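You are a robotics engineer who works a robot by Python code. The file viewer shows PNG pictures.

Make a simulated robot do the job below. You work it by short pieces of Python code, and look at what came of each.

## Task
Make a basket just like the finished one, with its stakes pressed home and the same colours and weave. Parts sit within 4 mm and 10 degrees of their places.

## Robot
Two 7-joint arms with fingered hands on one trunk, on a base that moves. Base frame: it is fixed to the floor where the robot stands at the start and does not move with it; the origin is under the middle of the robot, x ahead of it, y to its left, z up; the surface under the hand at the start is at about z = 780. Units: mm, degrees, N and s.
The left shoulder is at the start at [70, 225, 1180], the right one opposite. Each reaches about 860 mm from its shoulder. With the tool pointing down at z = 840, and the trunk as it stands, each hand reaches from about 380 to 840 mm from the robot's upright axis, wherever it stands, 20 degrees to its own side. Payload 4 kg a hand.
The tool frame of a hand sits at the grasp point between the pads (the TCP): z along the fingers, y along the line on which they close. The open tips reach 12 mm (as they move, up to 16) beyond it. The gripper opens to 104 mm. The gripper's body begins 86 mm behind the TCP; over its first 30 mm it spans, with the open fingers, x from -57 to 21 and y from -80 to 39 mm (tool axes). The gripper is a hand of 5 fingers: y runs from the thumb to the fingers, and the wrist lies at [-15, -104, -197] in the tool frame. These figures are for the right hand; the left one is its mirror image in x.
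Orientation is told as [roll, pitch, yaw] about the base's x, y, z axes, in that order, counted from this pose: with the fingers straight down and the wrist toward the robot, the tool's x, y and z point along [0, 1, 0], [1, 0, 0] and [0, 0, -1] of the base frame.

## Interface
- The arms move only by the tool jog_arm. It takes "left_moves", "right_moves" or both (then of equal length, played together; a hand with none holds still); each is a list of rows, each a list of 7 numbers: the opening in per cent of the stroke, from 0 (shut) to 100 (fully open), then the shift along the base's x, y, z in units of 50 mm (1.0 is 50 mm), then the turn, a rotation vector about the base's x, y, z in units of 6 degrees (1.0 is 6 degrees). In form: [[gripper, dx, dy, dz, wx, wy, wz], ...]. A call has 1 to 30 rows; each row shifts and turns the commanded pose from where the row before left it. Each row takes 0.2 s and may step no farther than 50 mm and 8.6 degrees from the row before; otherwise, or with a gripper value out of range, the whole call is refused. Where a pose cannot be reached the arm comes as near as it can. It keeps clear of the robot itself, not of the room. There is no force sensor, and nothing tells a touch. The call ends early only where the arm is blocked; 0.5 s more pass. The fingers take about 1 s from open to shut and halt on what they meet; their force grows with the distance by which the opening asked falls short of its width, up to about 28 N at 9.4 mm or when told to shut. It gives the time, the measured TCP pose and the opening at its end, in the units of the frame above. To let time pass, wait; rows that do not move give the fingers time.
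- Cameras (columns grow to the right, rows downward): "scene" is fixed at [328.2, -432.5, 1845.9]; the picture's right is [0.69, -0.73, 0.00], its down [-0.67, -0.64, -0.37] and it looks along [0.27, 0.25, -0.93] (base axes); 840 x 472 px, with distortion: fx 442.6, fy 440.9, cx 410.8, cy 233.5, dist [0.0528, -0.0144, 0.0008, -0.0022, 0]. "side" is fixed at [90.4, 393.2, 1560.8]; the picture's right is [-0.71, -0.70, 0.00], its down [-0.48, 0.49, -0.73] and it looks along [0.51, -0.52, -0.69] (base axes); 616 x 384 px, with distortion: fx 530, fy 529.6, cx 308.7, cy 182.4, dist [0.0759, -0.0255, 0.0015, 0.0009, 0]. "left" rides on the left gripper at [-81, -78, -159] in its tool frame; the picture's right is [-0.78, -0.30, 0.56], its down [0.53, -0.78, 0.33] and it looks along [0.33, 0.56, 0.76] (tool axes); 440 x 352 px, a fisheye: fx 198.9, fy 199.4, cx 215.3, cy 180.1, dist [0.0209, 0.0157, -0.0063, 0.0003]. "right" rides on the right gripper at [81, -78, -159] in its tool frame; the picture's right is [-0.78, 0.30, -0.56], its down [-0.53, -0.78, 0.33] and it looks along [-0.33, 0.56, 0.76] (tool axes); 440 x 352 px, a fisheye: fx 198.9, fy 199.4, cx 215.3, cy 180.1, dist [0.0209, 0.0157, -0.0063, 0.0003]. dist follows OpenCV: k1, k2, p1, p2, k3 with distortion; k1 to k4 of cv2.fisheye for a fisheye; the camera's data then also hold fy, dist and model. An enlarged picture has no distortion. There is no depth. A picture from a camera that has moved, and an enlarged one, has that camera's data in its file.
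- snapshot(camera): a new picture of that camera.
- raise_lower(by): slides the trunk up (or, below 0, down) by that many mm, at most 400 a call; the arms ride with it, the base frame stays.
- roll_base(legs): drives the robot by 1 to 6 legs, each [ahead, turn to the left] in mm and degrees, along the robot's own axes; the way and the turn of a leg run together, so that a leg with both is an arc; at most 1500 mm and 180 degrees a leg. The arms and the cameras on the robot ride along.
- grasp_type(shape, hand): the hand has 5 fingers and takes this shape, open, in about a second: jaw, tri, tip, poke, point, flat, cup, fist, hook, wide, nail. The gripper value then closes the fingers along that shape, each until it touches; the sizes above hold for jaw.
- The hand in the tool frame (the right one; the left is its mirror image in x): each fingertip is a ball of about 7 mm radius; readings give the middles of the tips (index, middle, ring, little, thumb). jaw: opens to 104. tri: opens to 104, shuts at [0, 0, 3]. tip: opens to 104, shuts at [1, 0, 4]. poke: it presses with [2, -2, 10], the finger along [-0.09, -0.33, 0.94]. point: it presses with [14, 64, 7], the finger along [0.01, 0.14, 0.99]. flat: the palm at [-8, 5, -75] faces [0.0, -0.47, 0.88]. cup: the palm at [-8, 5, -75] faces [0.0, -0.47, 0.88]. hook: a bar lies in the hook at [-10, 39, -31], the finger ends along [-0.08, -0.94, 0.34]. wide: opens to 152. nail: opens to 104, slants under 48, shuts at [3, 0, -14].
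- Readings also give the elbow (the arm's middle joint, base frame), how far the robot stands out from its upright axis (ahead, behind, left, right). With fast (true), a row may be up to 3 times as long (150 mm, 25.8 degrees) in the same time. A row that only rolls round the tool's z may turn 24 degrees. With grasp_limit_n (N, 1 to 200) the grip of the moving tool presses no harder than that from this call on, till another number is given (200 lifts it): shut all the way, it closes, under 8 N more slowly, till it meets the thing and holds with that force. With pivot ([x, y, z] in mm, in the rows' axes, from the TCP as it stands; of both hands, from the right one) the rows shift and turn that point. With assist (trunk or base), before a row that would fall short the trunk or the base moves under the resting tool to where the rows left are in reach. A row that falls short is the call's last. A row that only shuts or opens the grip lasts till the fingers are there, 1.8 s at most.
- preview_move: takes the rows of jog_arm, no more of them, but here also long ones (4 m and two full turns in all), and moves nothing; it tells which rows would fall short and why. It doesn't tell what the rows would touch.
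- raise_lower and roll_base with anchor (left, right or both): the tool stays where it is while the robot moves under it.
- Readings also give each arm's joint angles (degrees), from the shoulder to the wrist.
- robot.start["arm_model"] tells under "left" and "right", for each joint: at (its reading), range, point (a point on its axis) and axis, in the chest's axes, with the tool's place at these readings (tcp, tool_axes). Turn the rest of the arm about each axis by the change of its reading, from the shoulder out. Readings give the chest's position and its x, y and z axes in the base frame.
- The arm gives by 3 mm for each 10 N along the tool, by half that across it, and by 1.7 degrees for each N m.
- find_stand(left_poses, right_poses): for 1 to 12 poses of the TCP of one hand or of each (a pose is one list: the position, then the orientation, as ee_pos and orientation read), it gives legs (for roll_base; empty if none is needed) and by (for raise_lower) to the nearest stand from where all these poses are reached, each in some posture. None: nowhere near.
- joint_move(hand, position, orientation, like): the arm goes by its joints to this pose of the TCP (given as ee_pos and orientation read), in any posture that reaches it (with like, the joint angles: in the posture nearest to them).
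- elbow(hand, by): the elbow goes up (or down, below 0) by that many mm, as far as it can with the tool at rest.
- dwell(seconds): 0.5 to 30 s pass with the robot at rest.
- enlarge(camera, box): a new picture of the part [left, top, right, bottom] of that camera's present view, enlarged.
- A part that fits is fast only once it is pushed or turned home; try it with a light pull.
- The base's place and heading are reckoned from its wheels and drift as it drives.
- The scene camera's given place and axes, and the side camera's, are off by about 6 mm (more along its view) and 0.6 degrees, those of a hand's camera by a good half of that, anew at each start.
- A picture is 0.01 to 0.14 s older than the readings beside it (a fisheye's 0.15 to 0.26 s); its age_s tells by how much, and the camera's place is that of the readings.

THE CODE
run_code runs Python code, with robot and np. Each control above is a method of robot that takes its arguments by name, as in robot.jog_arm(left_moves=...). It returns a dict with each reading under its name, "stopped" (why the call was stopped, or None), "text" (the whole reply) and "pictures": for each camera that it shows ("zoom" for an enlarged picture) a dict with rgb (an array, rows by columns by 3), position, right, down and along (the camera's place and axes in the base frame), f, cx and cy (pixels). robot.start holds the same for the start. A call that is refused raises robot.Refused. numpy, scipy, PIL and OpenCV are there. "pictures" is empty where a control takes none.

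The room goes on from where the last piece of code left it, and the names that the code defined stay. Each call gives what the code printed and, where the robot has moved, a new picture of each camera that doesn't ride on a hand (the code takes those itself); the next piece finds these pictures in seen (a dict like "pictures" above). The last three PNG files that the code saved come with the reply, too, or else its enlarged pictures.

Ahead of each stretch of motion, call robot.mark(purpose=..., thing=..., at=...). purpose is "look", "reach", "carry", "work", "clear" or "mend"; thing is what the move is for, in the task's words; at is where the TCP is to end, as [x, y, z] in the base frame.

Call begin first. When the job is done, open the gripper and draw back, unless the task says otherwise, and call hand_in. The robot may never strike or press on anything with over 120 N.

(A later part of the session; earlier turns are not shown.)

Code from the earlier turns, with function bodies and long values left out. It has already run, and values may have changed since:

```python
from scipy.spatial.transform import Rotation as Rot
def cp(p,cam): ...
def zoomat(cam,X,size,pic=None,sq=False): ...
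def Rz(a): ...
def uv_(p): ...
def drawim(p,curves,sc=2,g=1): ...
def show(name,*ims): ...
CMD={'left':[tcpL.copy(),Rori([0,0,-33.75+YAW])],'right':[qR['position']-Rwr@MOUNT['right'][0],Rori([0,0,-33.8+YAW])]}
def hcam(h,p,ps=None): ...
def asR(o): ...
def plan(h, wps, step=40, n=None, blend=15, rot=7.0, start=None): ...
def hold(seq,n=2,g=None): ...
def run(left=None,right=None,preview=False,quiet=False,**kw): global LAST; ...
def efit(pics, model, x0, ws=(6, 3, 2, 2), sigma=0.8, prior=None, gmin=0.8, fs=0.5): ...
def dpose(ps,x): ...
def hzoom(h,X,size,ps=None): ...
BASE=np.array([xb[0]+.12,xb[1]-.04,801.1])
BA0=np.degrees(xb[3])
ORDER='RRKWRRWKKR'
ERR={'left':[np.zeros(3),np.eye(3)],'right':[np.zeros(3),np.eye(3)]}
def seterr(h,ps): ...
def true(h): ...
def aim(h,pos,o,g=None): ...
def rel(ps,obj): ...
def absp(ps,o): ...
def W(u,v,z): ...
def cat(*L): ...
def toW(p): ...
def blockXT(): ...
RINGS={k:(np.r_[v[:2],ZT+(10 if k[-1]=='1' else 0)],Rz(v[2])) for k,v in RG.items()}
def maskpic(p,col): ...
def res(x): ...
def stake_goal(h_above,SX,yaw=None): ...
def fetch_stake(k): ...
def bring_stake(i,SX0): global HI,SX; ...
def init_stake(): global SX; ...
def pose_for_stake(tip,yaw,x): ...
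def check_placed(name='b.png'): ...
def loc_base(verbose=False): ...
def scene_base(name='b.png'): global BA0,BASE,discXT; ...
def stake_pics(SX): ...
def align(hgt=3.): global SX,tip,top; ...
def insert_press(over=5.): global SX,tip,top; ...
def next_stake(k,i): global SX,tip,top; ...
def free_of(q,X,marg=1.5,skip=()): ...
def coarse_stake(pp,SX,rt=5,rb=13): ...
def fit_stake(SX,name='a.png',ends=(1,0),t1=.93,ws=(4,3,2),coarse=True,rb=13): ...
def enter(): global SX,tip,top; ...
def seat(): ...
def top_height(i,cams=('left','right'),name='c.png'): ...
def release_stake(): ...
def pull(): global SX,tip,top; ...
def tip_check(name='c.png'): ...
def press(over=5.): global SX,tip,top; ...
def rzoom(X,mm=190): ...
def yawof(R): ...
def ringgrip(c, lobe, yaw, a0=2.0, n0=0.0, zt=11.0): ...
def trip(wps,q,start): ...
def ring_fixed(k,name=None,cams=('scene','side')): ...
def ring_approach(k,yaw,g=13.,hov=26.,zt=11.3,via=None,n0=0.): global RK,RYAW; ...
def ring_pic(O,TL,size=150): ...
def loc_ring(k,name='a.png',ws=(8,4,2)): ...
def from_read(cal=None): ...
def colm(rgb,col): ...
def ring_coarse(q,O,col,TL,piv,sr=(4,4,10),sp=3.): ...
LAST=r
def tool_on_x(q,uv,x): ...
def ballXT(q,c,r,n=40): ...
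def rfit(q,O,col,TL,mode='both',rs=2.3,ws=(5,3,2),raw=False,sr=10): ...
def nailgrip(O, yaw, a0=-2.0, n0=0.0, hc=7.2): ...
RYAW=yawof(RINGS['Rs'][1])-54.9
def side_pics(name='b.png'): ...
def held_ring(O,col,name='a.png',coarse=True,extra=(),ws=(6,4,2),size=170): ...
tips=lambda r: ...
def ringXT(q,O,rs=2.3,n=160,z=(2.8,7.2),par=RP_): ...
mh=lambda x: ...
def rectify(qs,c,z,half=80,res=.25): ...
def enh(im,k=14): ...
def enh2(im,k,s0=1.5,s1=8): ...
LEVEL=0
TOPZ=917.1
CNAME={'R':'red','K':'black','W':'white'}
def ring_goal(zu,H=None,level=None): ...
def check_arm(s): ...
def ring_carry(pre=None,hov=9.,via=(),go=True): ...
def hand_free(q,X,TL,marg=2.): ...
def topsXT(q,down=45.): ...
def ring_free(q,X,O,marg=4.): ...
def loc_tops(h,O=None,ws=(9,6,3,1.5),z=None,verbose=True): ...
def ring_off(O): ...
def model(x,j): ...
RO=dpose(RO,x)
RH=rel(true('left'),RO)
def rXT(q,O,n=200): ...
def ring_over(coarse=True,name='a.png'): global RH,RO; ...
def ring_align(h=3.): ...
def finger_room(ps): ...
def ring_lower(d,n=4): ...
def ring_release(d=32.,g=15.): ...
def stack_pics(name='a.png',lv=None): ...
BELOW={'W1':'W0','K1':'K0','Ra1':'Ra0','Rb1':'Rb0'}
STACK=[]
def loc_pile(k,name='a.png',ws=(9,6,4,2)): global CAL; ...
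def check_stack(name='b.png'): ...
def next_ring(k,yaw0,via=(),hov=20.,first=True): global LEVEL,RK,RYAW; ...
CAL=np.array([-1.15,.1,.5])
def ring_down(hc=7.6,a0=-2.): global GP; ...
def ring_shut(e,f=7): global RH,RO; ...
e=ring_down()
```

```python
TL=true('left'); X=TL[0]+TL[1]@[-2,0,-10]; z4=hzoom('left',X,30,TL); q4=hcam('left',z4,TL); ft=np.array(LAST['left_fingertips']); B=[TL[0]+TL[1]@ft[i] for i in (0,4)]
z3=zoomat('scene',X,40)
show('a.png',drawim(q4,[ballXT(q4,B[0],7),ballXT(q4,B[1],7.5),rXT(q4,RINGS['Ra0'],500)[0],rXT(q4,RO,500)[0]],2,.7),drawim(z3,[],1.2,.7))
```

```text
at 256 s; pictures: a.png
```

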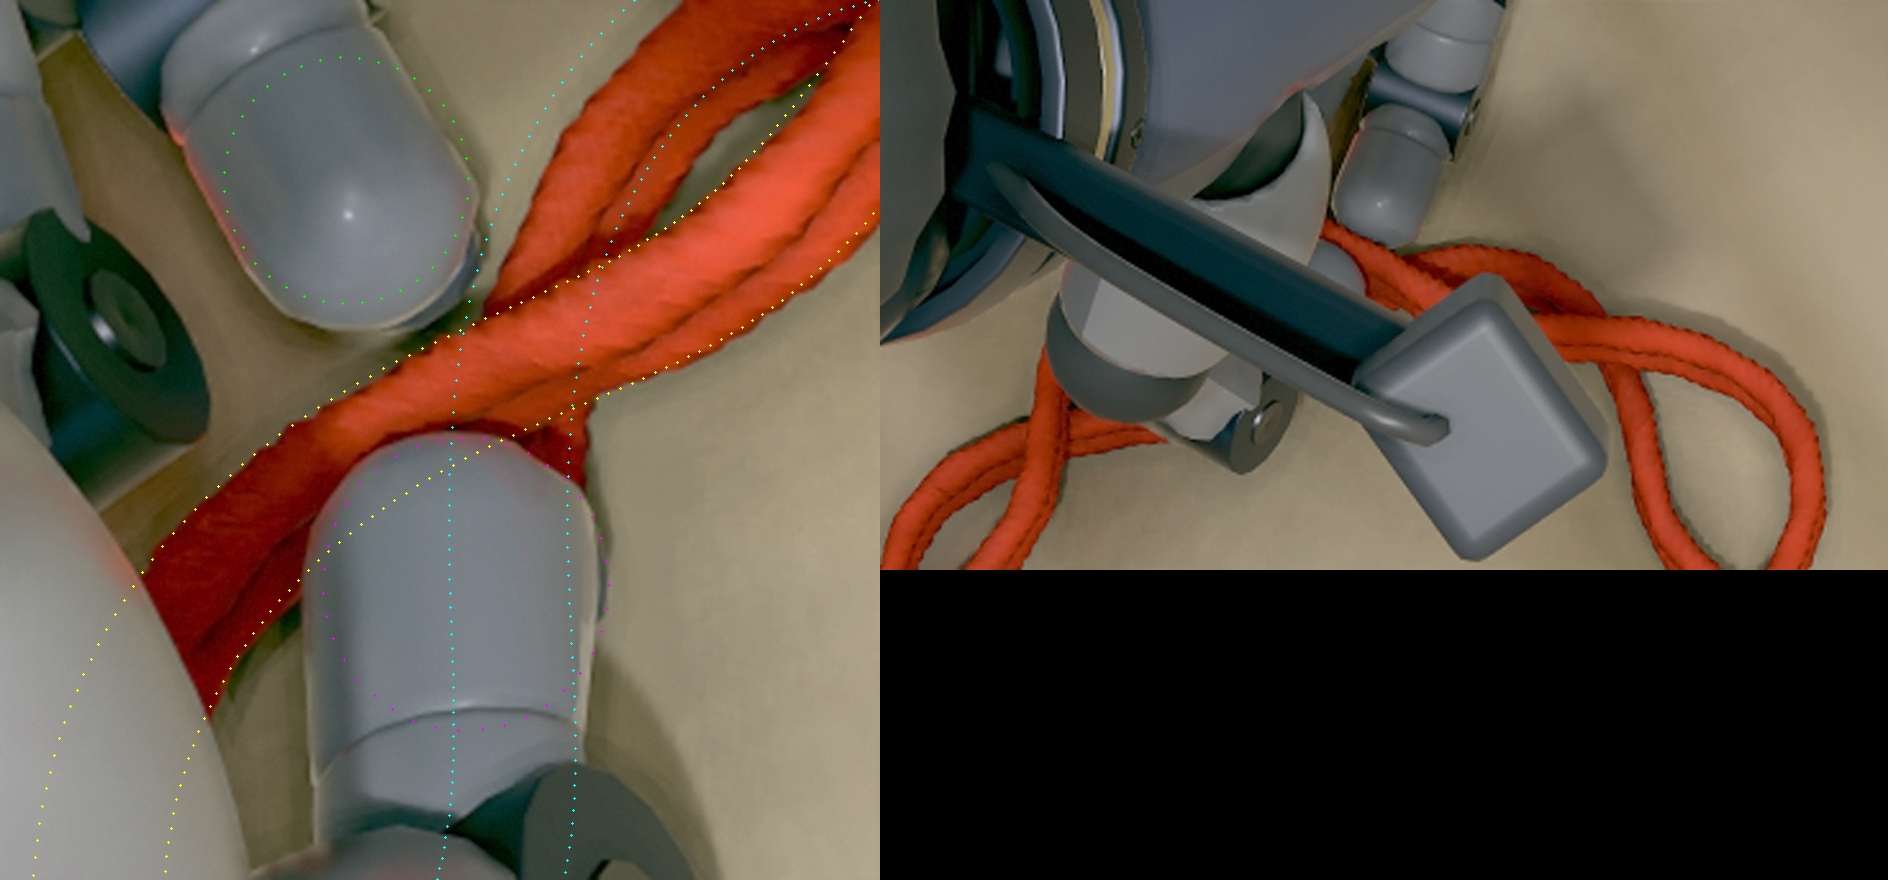

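```python
def two_rings(Os,col,size=175,name='a.png',ws=(8,5,3,2)):
    TL=true('left'); z=ring_pic(Os[0],TL,size); q=hcam('left',z,TL); m=maskpic(q,col); X=cat(*[rXT(q,O) for O in Os])[0]; ok=hand_free(q,X,TL)
    ok[:400]&=ring_free(q,X[:400],Os[1],2.); ok[400:]&=ring_free(q,X[400:],Os[0],2.5)
    def model(x,j): X,T=cat(rXT(q,dpose(Os[0],x[:6])),rXT(q,dpose(Os[1],x[6:]))); return q,X[ok],T[ok]
    x,e,n=efit([m],model,np.zeros(12),ws,prior=lambda x:x/10,gmin=2 if col!='W' else .8); out=[dpose(Os[0],x[:6]),dpose(Os[1],x[6:])]
    for O in out:
        H=rel(TL,O); up=H[1][:,2]; print('in tool',H[0],'underside at pinch %.1f'%(H[0][2]-((np.array([-2.6,-.6])-H[0][:2])@up[:2])/up[2]),'up',np.degrees(up[:2]).round(1),'world',O[0],yawof(O[1]).round(1))
    print(e,n)
    if name: show(name,drawim(q,[model(x,0)[1]],1.8,.9))
    return out
o2=two_rings([RO,RINGS['Ra0']],'R'); print(LAST['left_orientation'],toW(LAST['left_ee_pos'])-CMD['left'][0])
```

```text
in tool [-31.29 -50.35  -7.83] underside at pinch -8.2 up [-0.4 -0.3] world [651.62  21.77 799.68] -19.8
in tool [-32.51 -51.31   8.69] underside at pinch 7.7 up [10.4 -7.2] world [651.06  20.32 783.16] 25.3
0.48 440
[-0.2, -0.2, 16.0] [1.23 0.47 1.35]
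at 256 s; pictures: a.png
```

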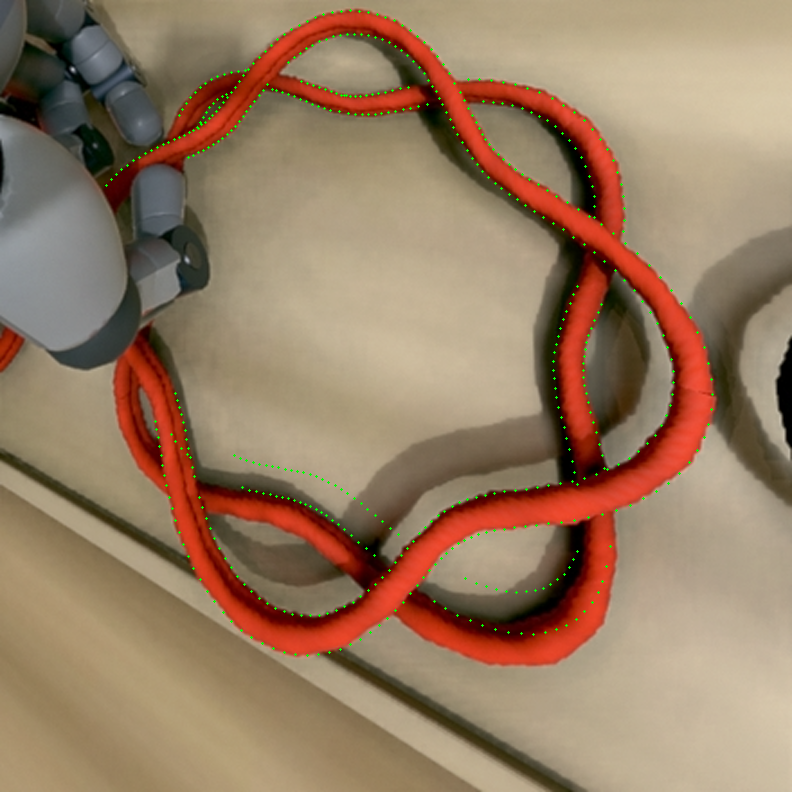

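```python
TL=true('left'); U=o2[0]; z=ring_pic(U,TL,175); q=hcam('left',z,TL); m=maskpic(q,'R'); res=[]
for dx in (-3,0,3):
  for dy in (-3,0,3):
    L0_=(U[0]+[dx,dy,-10],Rz(45)@U[1]); X=rXT(q,L0_)[0]; ok=hand_free(q,X,TL)&ring_free(q,X,U,3.)
    P_=lambda x:(L0_[0]+x[:3],Rz(x[3])@L0_[1])
    x,e,n=efit([m],lambda x,j:(q,*[a[ok] for a in rXT(q,P_(x))]),np.zeros(4),(8,5,3,2),gmin=2); res.append((-n,e,P_(x)))
res.sort(key=lambda r:r[:2]); print([(r[0],r[1],r[2][0].round(1),yawof(r[2][1]).round(1)) for r in res[:4]])
show('a.png',drawim(q,[rXT(q,res[0][2])[0]],1.8,.9))
```

```text
[(-213, 0.43, array([650.1,  21. , 789.5]), np.float64(25.7)), (-209, 0.42, array([650.1,  21. , 789.4]), np.float64(25.7)), (-208, 0.42, array([650.1,  21. , 789.5]), np.float64(25.7)), (-208, 0.42, array([650.1,  21. , 789.5]), np.float64(25.6))]
at 256 s; pictures: a.png
```

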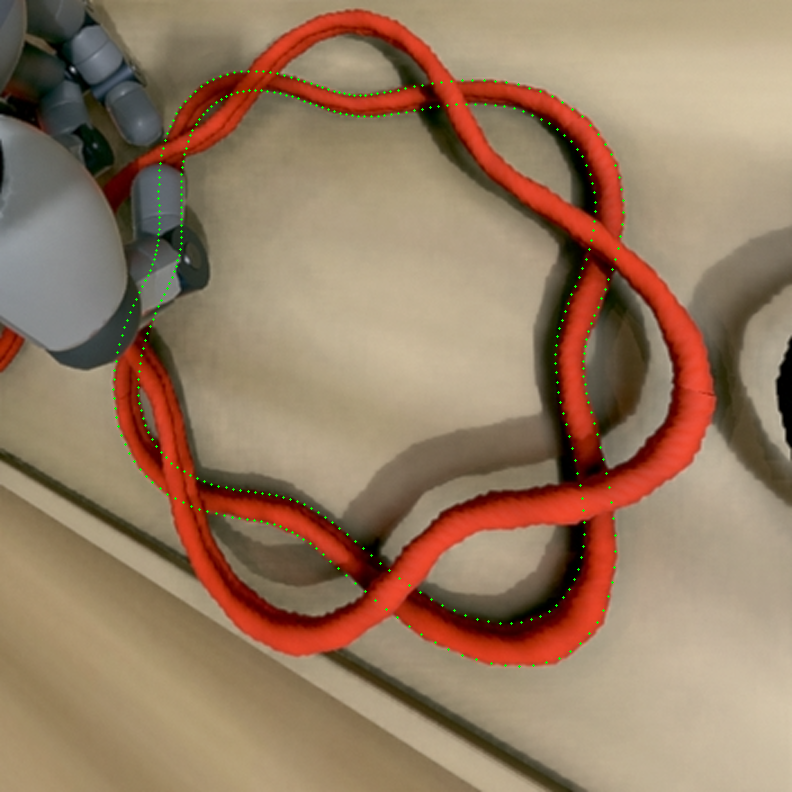

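```python
p0,R0_=CMD['left']; p1=p0+[0,0,1.8]
r=run([(p1,R0_,0.)]*4,quiet=True); print(r['time'],tips(r),r['left_width'],toW(r['left_ee_pos'])-p1)
ERR['left'][0]=toW(r['left_ee_pos'])+CAL-p1; RO,RH=held_ring(U,'R',coarse=False,ws=(10,7,4,2)); side_pics()
```

```text
257.6 [[-4.0, 8.1, -15.0], [-2.0, -8.2, -15.9]] 3.8 [1.62 0.68 0.35]
ring in tool [-30.84 -49.49  -9.16] underside at pinch -7.2 up [-1.3  3.1] | world [652.71  22.66 801.82] [ -0.88   3.22 -20.99] 0.47 251
at 258 s; pictures: scene, side, a.png, b.png
```

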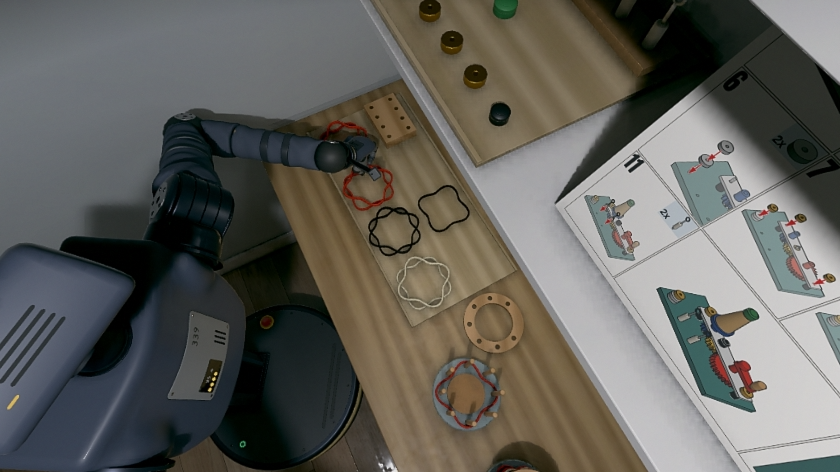

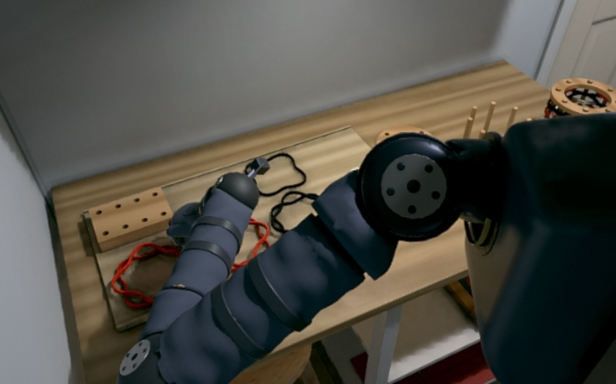

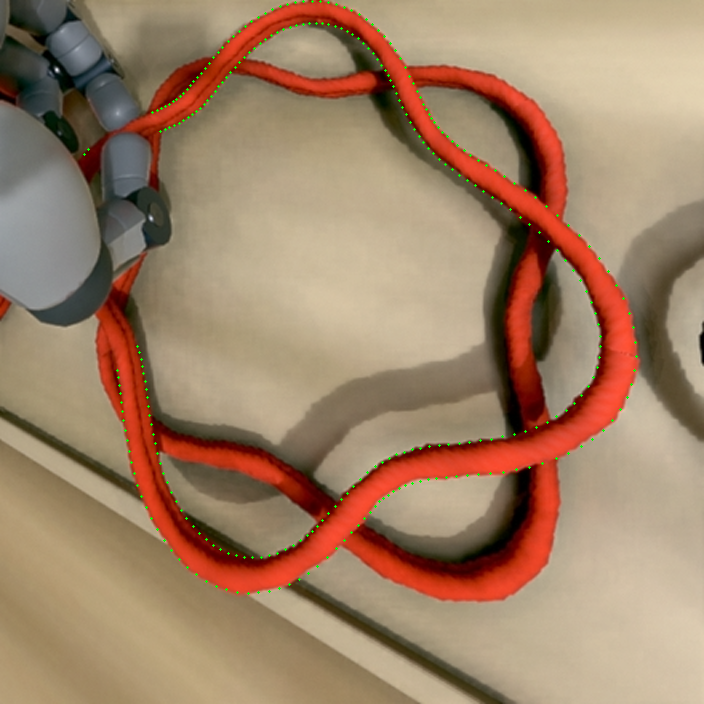

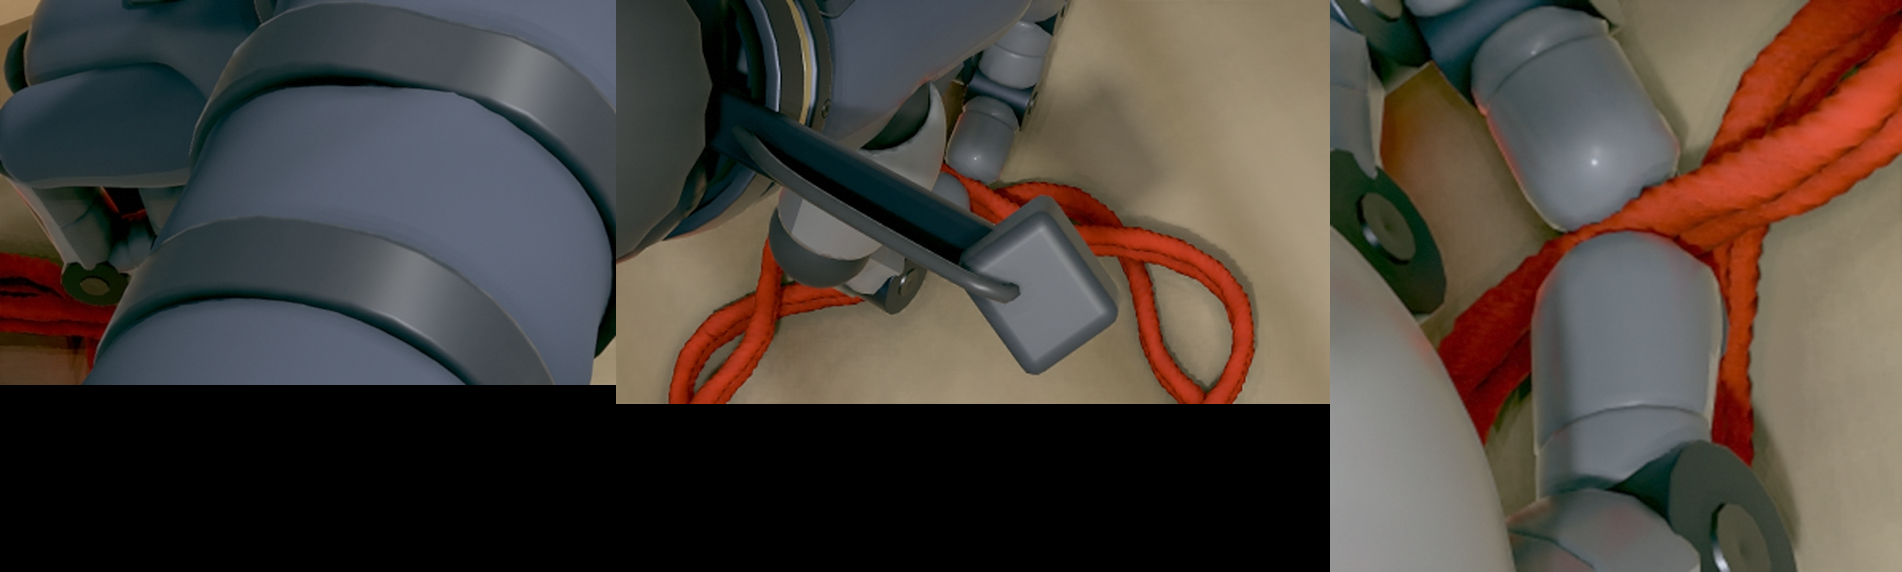

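```python
def ring_lift(up=(8,16,26,36)):
    global RO,RH
    p0,R0_=CMD['left']; robot.mark(purpose='carry',thing=CNAME[RK[0]]+' weaver ring',at=list(ring_goal(max(801.1+10*LEVEL,TOPZ-30))[0]))
    r=run(hold([(p0+[0,0,dz],R0_,0.) for dz in up],1),quiet=True); assert not r['stopped']; print(r['time'],tips(r),r['left_width'])
    from_read(); RO,RH=held_ring(absp(true('left'),RH),RK[0])
ring_lift(); s=ring_carry(via=[(W(90,690,880),Rz(-22)@CMD['left'][1],None)],go=False)
```

```text
258.8 [[-4.0, 8.1, -15.0], [-2.7, -7.8, -16.2]] 3.8
ring in tool [-31.24 -49.4   -8.67] underside at pinch -7.2 up [-2.3  3.1] | world [653.17  22.96 837.57] [  0.11   3.36 -21.11] 0.51 277
rows 19 elbow u max 413 z min 964 q4 max 130 q6 min -111 end [ 53.  11. -51.  90.  20. -86.  47.]
lowest near the stakes 9.172486286445178
at 259 s; pictures: scene, side, a.png
```

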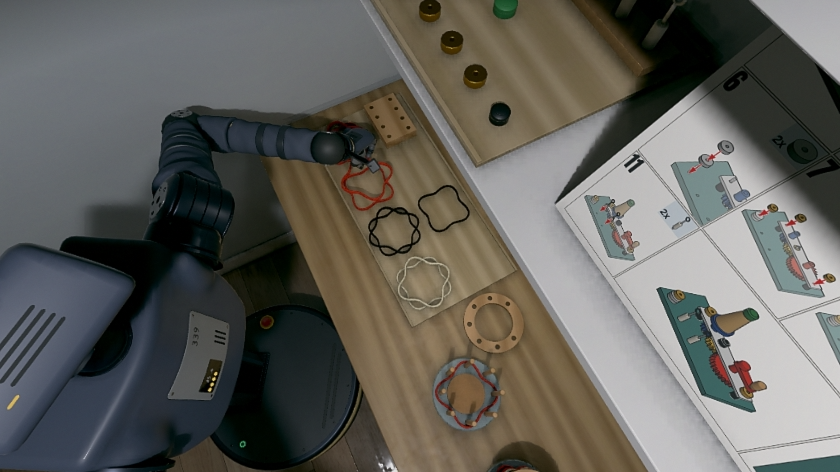

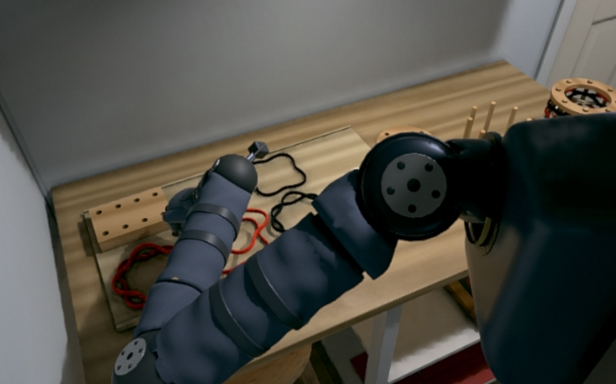

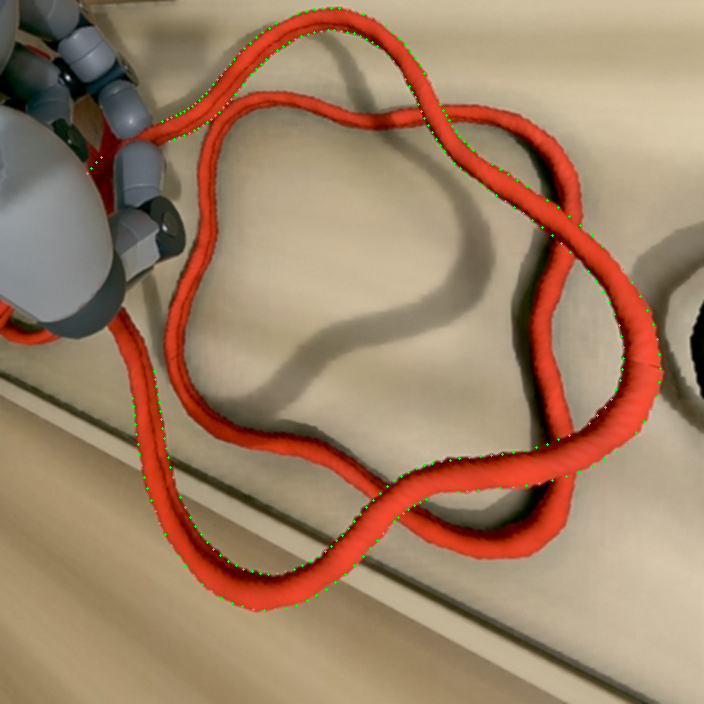

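```python
ring_carry(via=[(W(90,690,880),Rz(-33)@CMD['left'][1],None)]); ring_over()
```

```text
rows 19 elbow u max 414 z min 966 q4 max 130 q6 min -111 end [ 53.  11. -51.  90.  20. -86.  48.]
lowest near the stakes 9.172486286445178
263.2 [[-4.0, 8.1, -15.0], [-2.7, -7.8, -16.2]] 3.6
left err [2.14 0.3  0.85] [0.38 0.01 0.03] 0.19 174 of 189
right err [-0.51  0.68 -1.06] [-0.02 -0.07 -0.06] 0.23 217 of 218
ring off [x,y,height over tops | lean x,y | turn] [ 3.14  0.34  9.8  -0.5  -0.6  -0.45] 0.45 846 left alone [ 3.1  0.2  9.5 -0.7 -0.8 -0.4] in tool [-30.9 -49.6  -8.3] [-2.9  3.1]
at 263 s; pictures: scene, side, a.png
```

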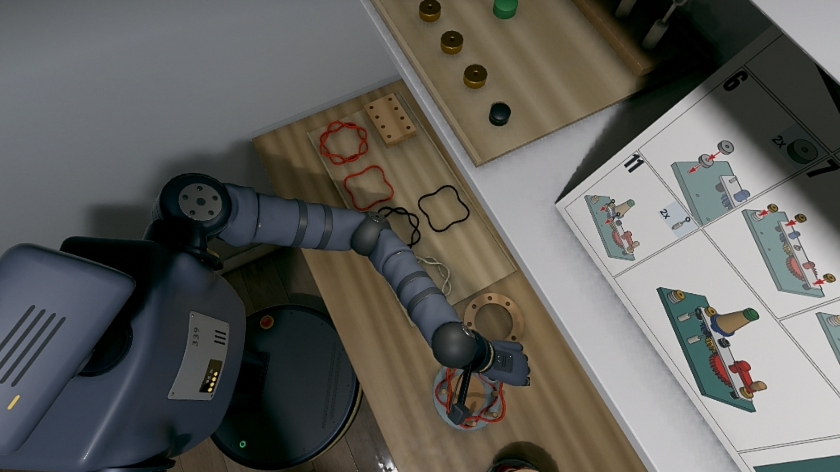

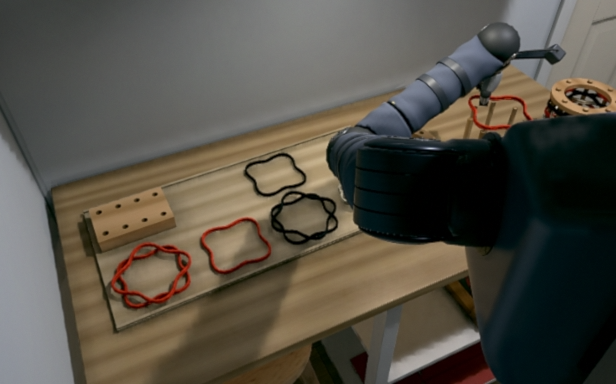

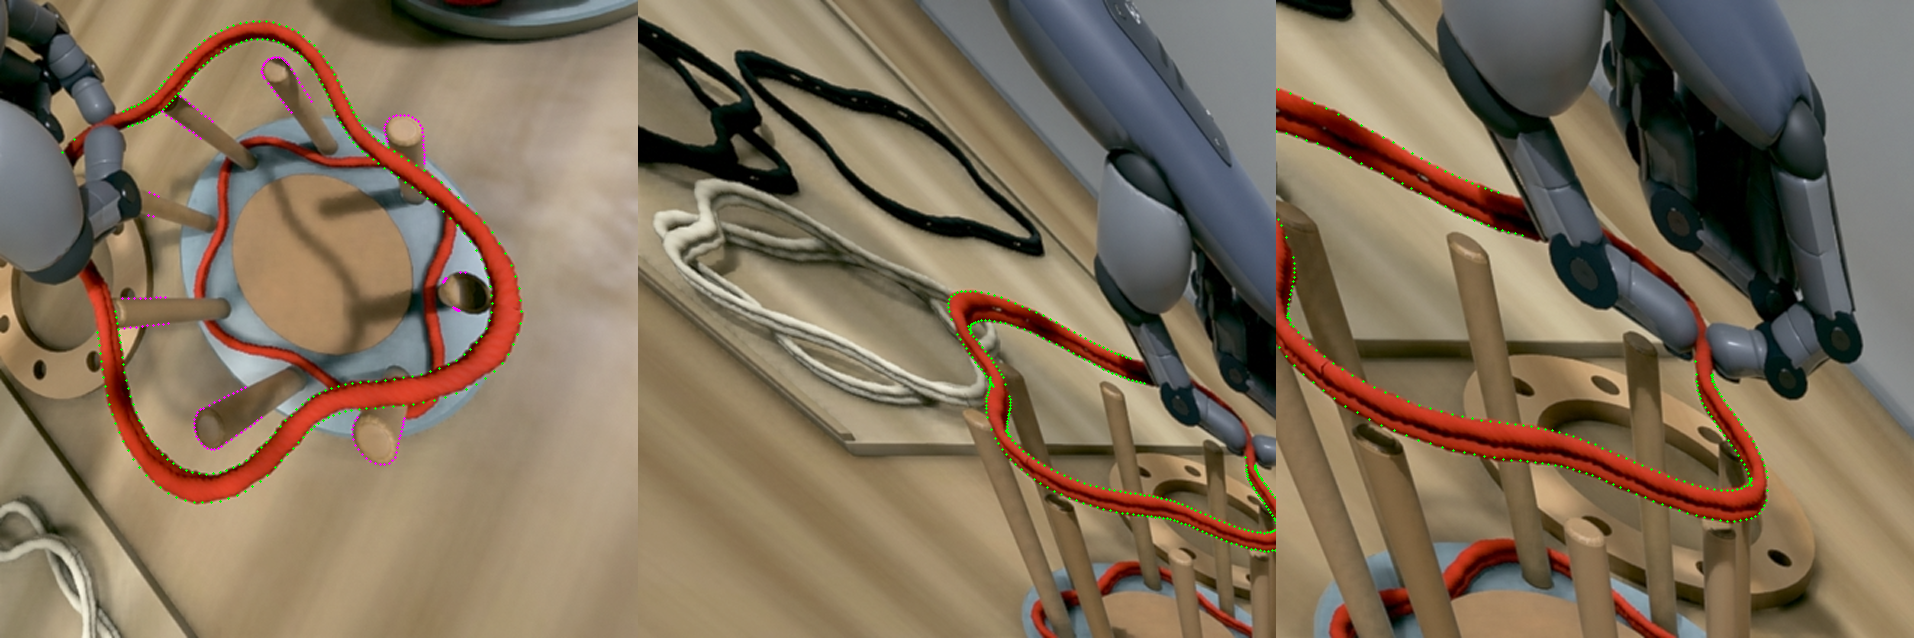

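```python
def ring_thread(d=30.):
    o=ring_off(RO)
    if np.linalg.norm(o[:2])>1.6 or np.abs(o[3:]).max()>2 or o[2]>6: ring_align(); o=ring_off(RO)
    if np.linalg.norm(o[:2])>2.2 or np.abs(o[3:]).max()>2.5: print('not true yet'); return False
    room=finger_room(ring_goal(TOPZ-d)); print(room); assert min(room.values())>2
    ring_lower(d,5); o=ring_off(RO); return bool(abs(o[2]+d)<2.5 and np.abs(o[3:5]).max()<3)
def ring_open(g=16.):
    p0,R0_=CMD['left']; robot.mark(purpose='clear',thing=CNAME[RK[0]]+' weaver ring',at=[p0[0],p0[1],928.])
    r=run([(p0,R0_,g)],quiet=True); print(r['time'],tips(r)); stack_pics('b.png')
if ring_thread(): ring_open()
```

```text
code53:10: RuntimeWarning: invalid value encountered in sqrt
  t=np.linspace(t0,t1,n)[:,None]; c=a+(b-a)*t; o=d*r*r/D; w=r*np.sqrt(1-r*r/D/D)
left err [ 0.97 -0.08  0.43] [ 0.34 -0.1   0.13] 0.37 162 of 182
right err [-0.39  0.53 -1.35] [ 0.01 -0.07 -0.04] 0.28 194 of 195
ring off [x,y,height over tops | lean x,y | turn] [-1.29 -0.52  1.75 -0.06 -0.09  0.09] 0.45 848 left alone [-1.3 -0.6  2.2 -0.1 -0.3  0.2] in tool [-30.9 -49.6  -7.6] [-2.9  3.3]
{'thumb': 3.8, 'index': 8.1, 'middle': 6.9, 'ring': 11.7, 'little': 21.0}
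266.0 [[-4.0, 8.1, -15.0], [-2.7, -7.8, -16.2]]
left err [ 0.41 -0.85  0.94] [0.03 0.11 0.08] 0.24 164 of 191
right err [-0.67  0.42 -0.95] [-0.   -0.06 -0.06] 0.32 229 of 245
ring off [x,y,height over tops | lean x,y | turn] [ -0.55  -0.67 -29.04  -0.21  -0.05  -0.06] 0.6 670 left alone [ -0.5  -0.7 -28.9   0.2   0.   -0. ] in tool [-31.  -49.7  -8. ] [-3.5  3.3]
267.5 [[-2.6, 15.9, -14.1], [-3.1, -16.0, -14.5]]
at 268 s; pictures: scene, side, a.png, b.png
```

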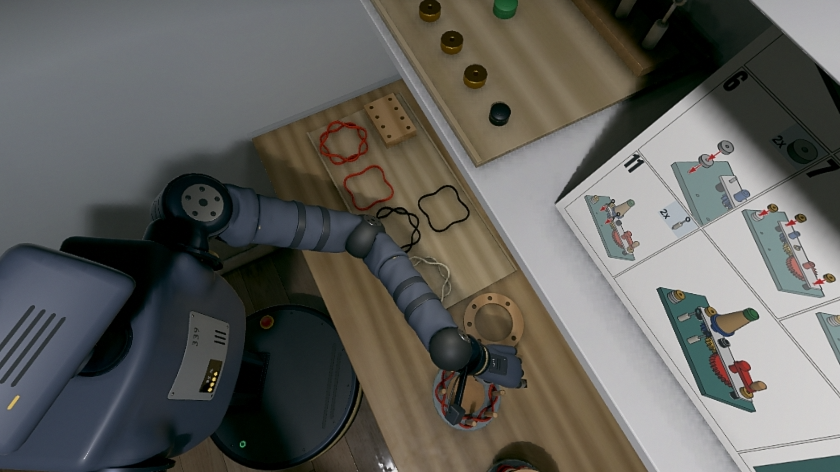

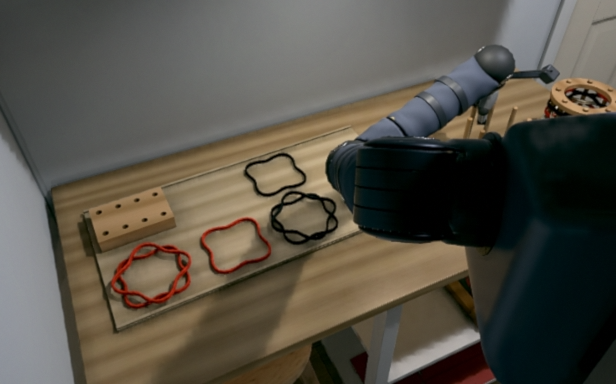

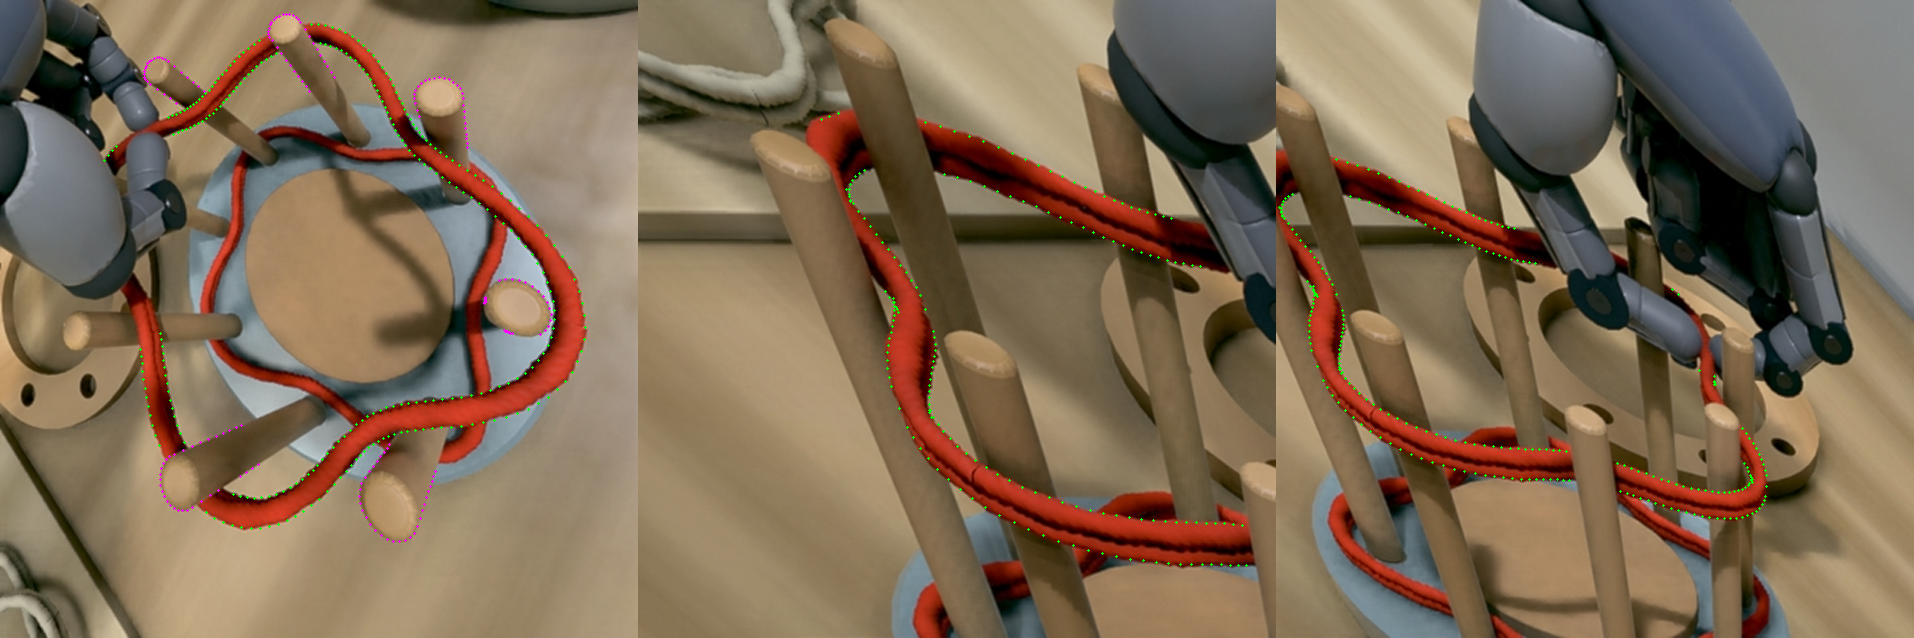

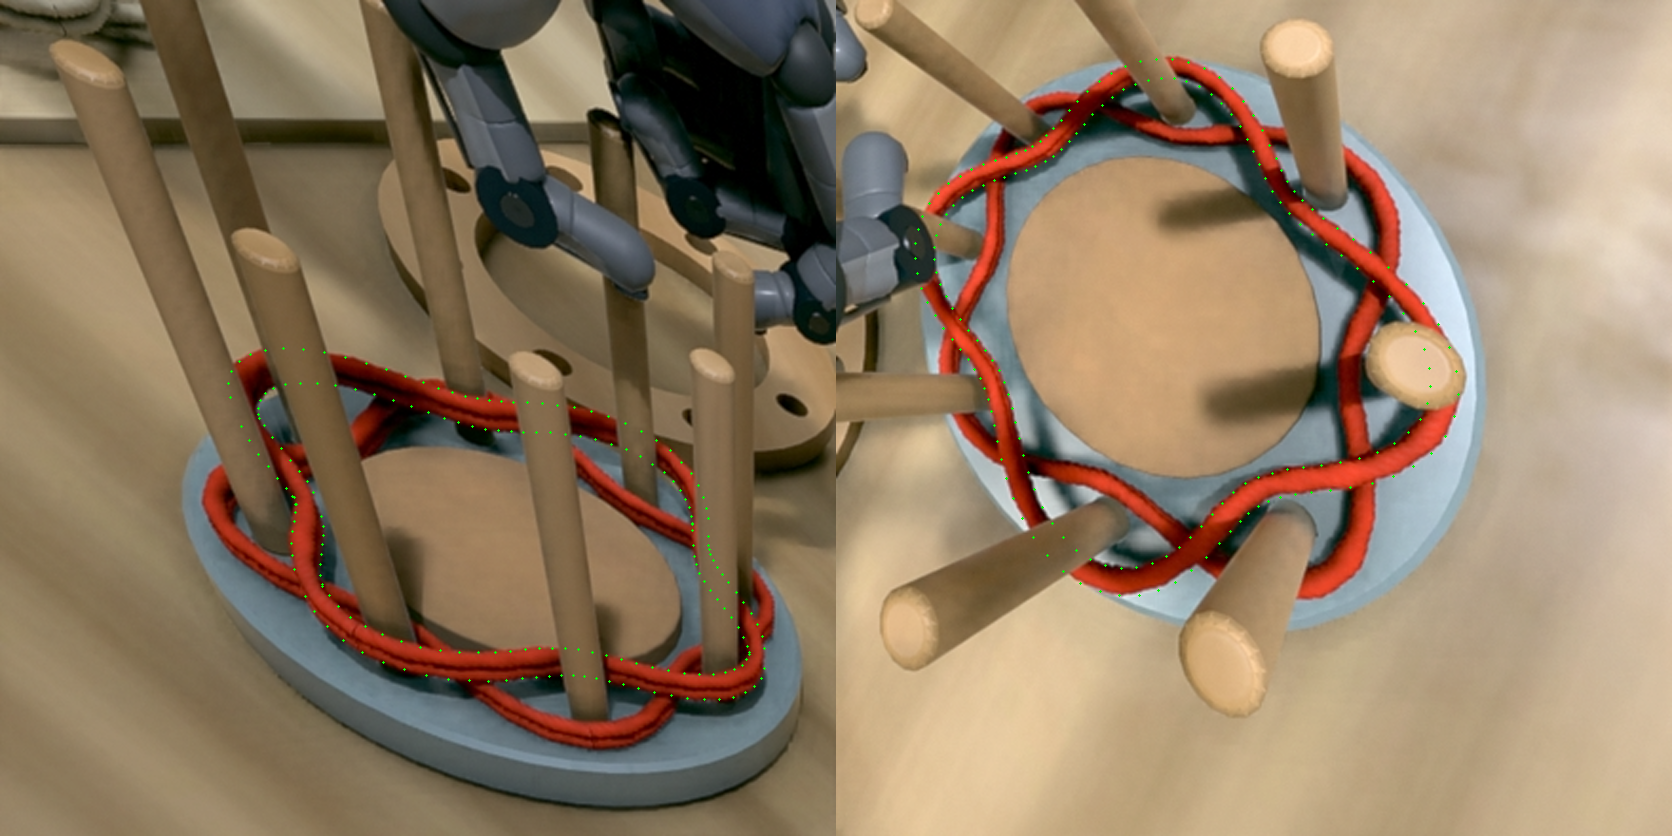

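```python
def cylXT(q,a,b,r,n=30,t0=0.,t1=1.):
    ax=(b-a)/np.linalg.norm(b-a); d=q['position']-a; d=d-ax*(d@ax); D=np.linalg.norm(d); d/=D; s=np.cross(ax,d); D=max(D,r+1.5)
    t=np.linspace(t0,t1,n)[:,None]; c=a+(b-a)*t; o=d*r*r/D; w=r*np.sqrt(1-r*r/D/D)
    X=np.vstack([c+o+s*w,c+o-s*w]); return X,X+ax*.5
def ring_down(hc=None,a0=-2.):
    global GP
    hc=(8.2 if RK in BELOW else 7.2) if hc is None else hc
    GP=nailgrip(RINGS[RK],RYAW,a0=a0,hc=hc); ERR['left'][0]=CAL+.5*(toW(LAST['left_ee_pos'])-CMD['left'][0])
    s=plan('left',[aim('left',GP+[0,0,.3],RYAW)],n=3); r=run(hold(s,3),quiet=True); assert not r['stopped']
    loc_pile(RK); e=true('left')[0]-GP; print(r['time'],tips(r),'off (tool axes)',asR(RYAW).T@e); return e
def ring_shut(e,f=7):
    global RO,RH
    p0,R0_=CMD['left']; p1=p0-np.clip(e,-3,3)*[.7,.7,.9]
    r=run(([(p1,R0_,16.)] if np.abs(e).max()>.7 else [])+[(p1,R0_,0.)]*3,quiet=True,grasp_limit_n=f); assert not r['stopped']
    print(r['time'],tips(r),r['left_width'])
    ERR['left'][0]=toW(r['left_ee_pos'])+CAL-p1; RO,RH=held_ring(RINGS[RK],RK[0],coarse=False,ws=(12,8,5,3,2))
    return r['left_width']<6
O,qs=ring_fixed('Ra0'); RINGS['Ra0']=O
next_ring('K1',-73)
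```

```text
Ra0 moved [-3.3  -1.11 -1.37] 0.51 407
rows 16 elbow u max 391 z min 976 q4 max 125 q6 min -91 end [ -0.  83. -28. 114.  63. -32.  12.]
272.0 yaw -73.06726072576986 [[-2.6, 15.9, -14.1], [-3.1, -16.0, -14.5]] elbow [389.86 471.05] [0.6, 82.9, -28.0, 113.7, 64.4, -31.9, 11.2]
base moved [-0.01  0.01  0.01] 0.42 141
disc off [-1.77  1.31] 0.33 101
tops off [[0.0, 0.1], [-0.1, -0.1], [0.1, 0.1], [-0.8, 0.1], [0.1, -0.0], [-0.1, -0.0], [-0.1, -0.1], [-0.2, 0.0]]
ring 2 off its place [ 0.1  0.1  0.3 -0.1  0.  -0.2] 0.45 553
true-cmd [ 0.52 -0.45  1.48] [0.01 0.42 0.04] true-read [-0.58 -1.26  0.5 ] 0.47 475 of 573
at 272 s; pictures: scene, side, b.png, a.png
```

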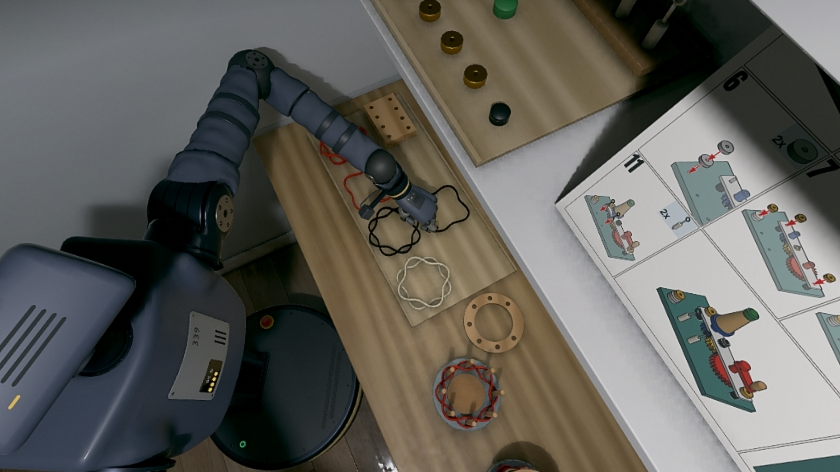

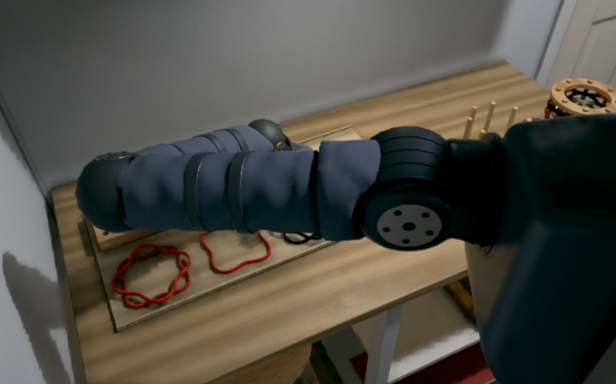

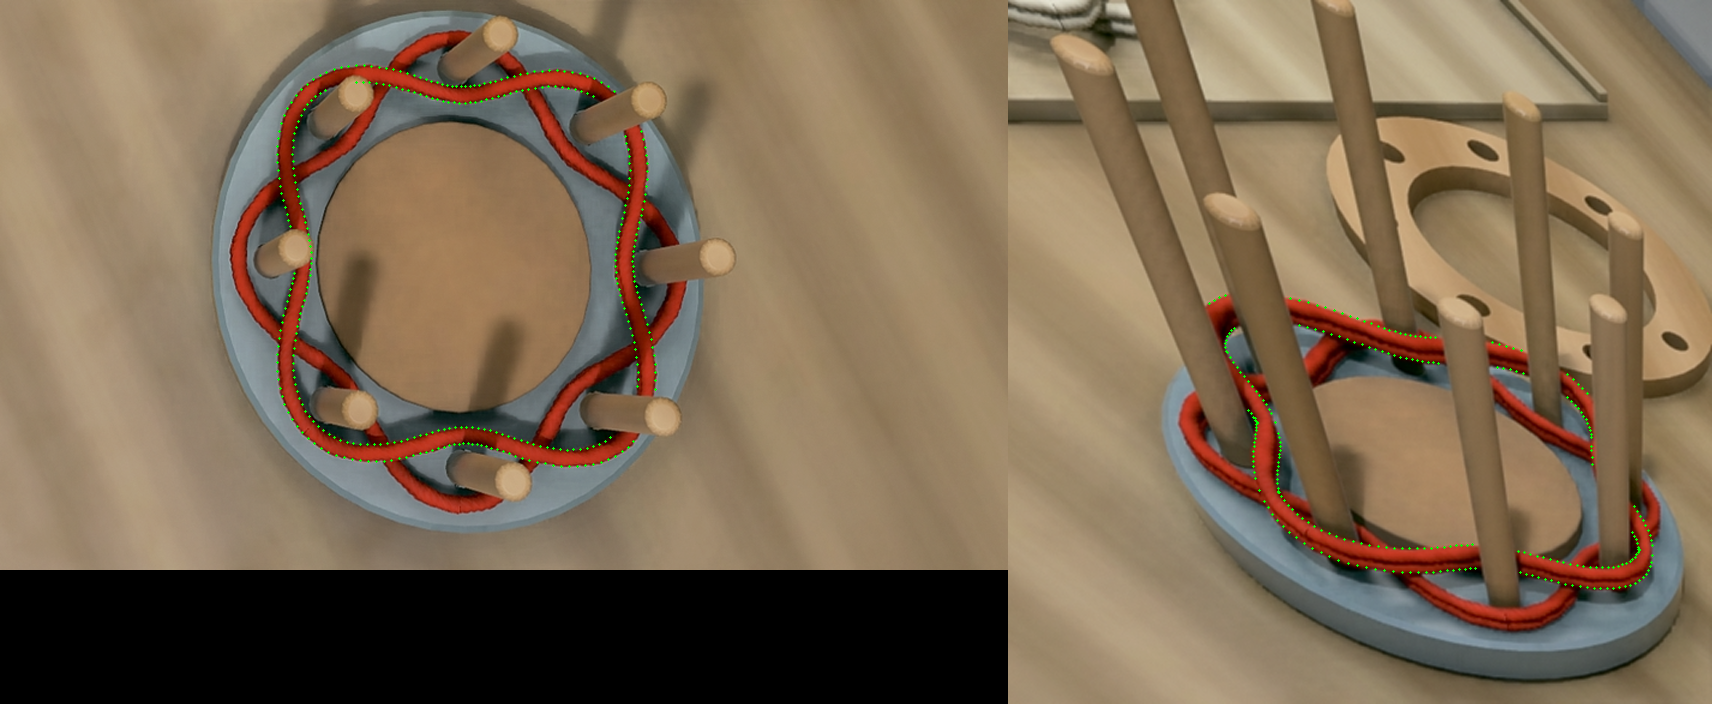

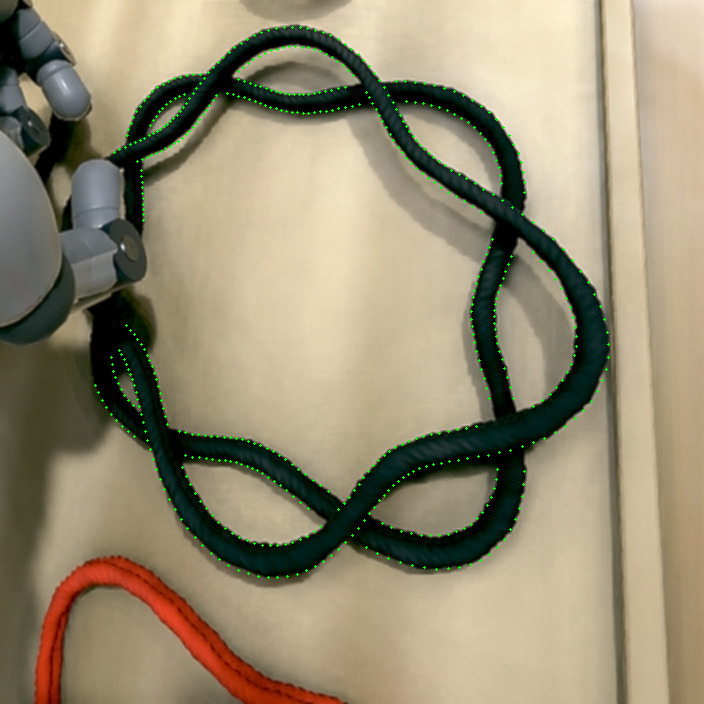

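```python
e=ring_down()
if np.abs(e).max()<2.5:
    ok=ring_shut(e); print(ok); side_pics()
```

```text
true-cmd [ 0.37 -0.64  1.41] [0.48 0.33 0.1 ] true-read [-0.38 -1.45 -0.66] 0.5 433 of 546
273.3 [[-2.6, 15.9, -14.1], [-3.1, -16.0, -14.5]] off (tool axes) [ 0.44 -0.09 -0.72]
275.4 [[-3.9, 4.8, -14.4], [-2.8, -11.3, -16.4]] 1.0
ring in tool [-32.03 -51.03  -9.46] underside at pinch -6.6 up [0.8 2.7] | world [ 606.95 -118.56  801.44] [  2.21   2.34 -18.57] 0.62 261
True
at 275 s; pictures: scene, side, a.png, b.png
```

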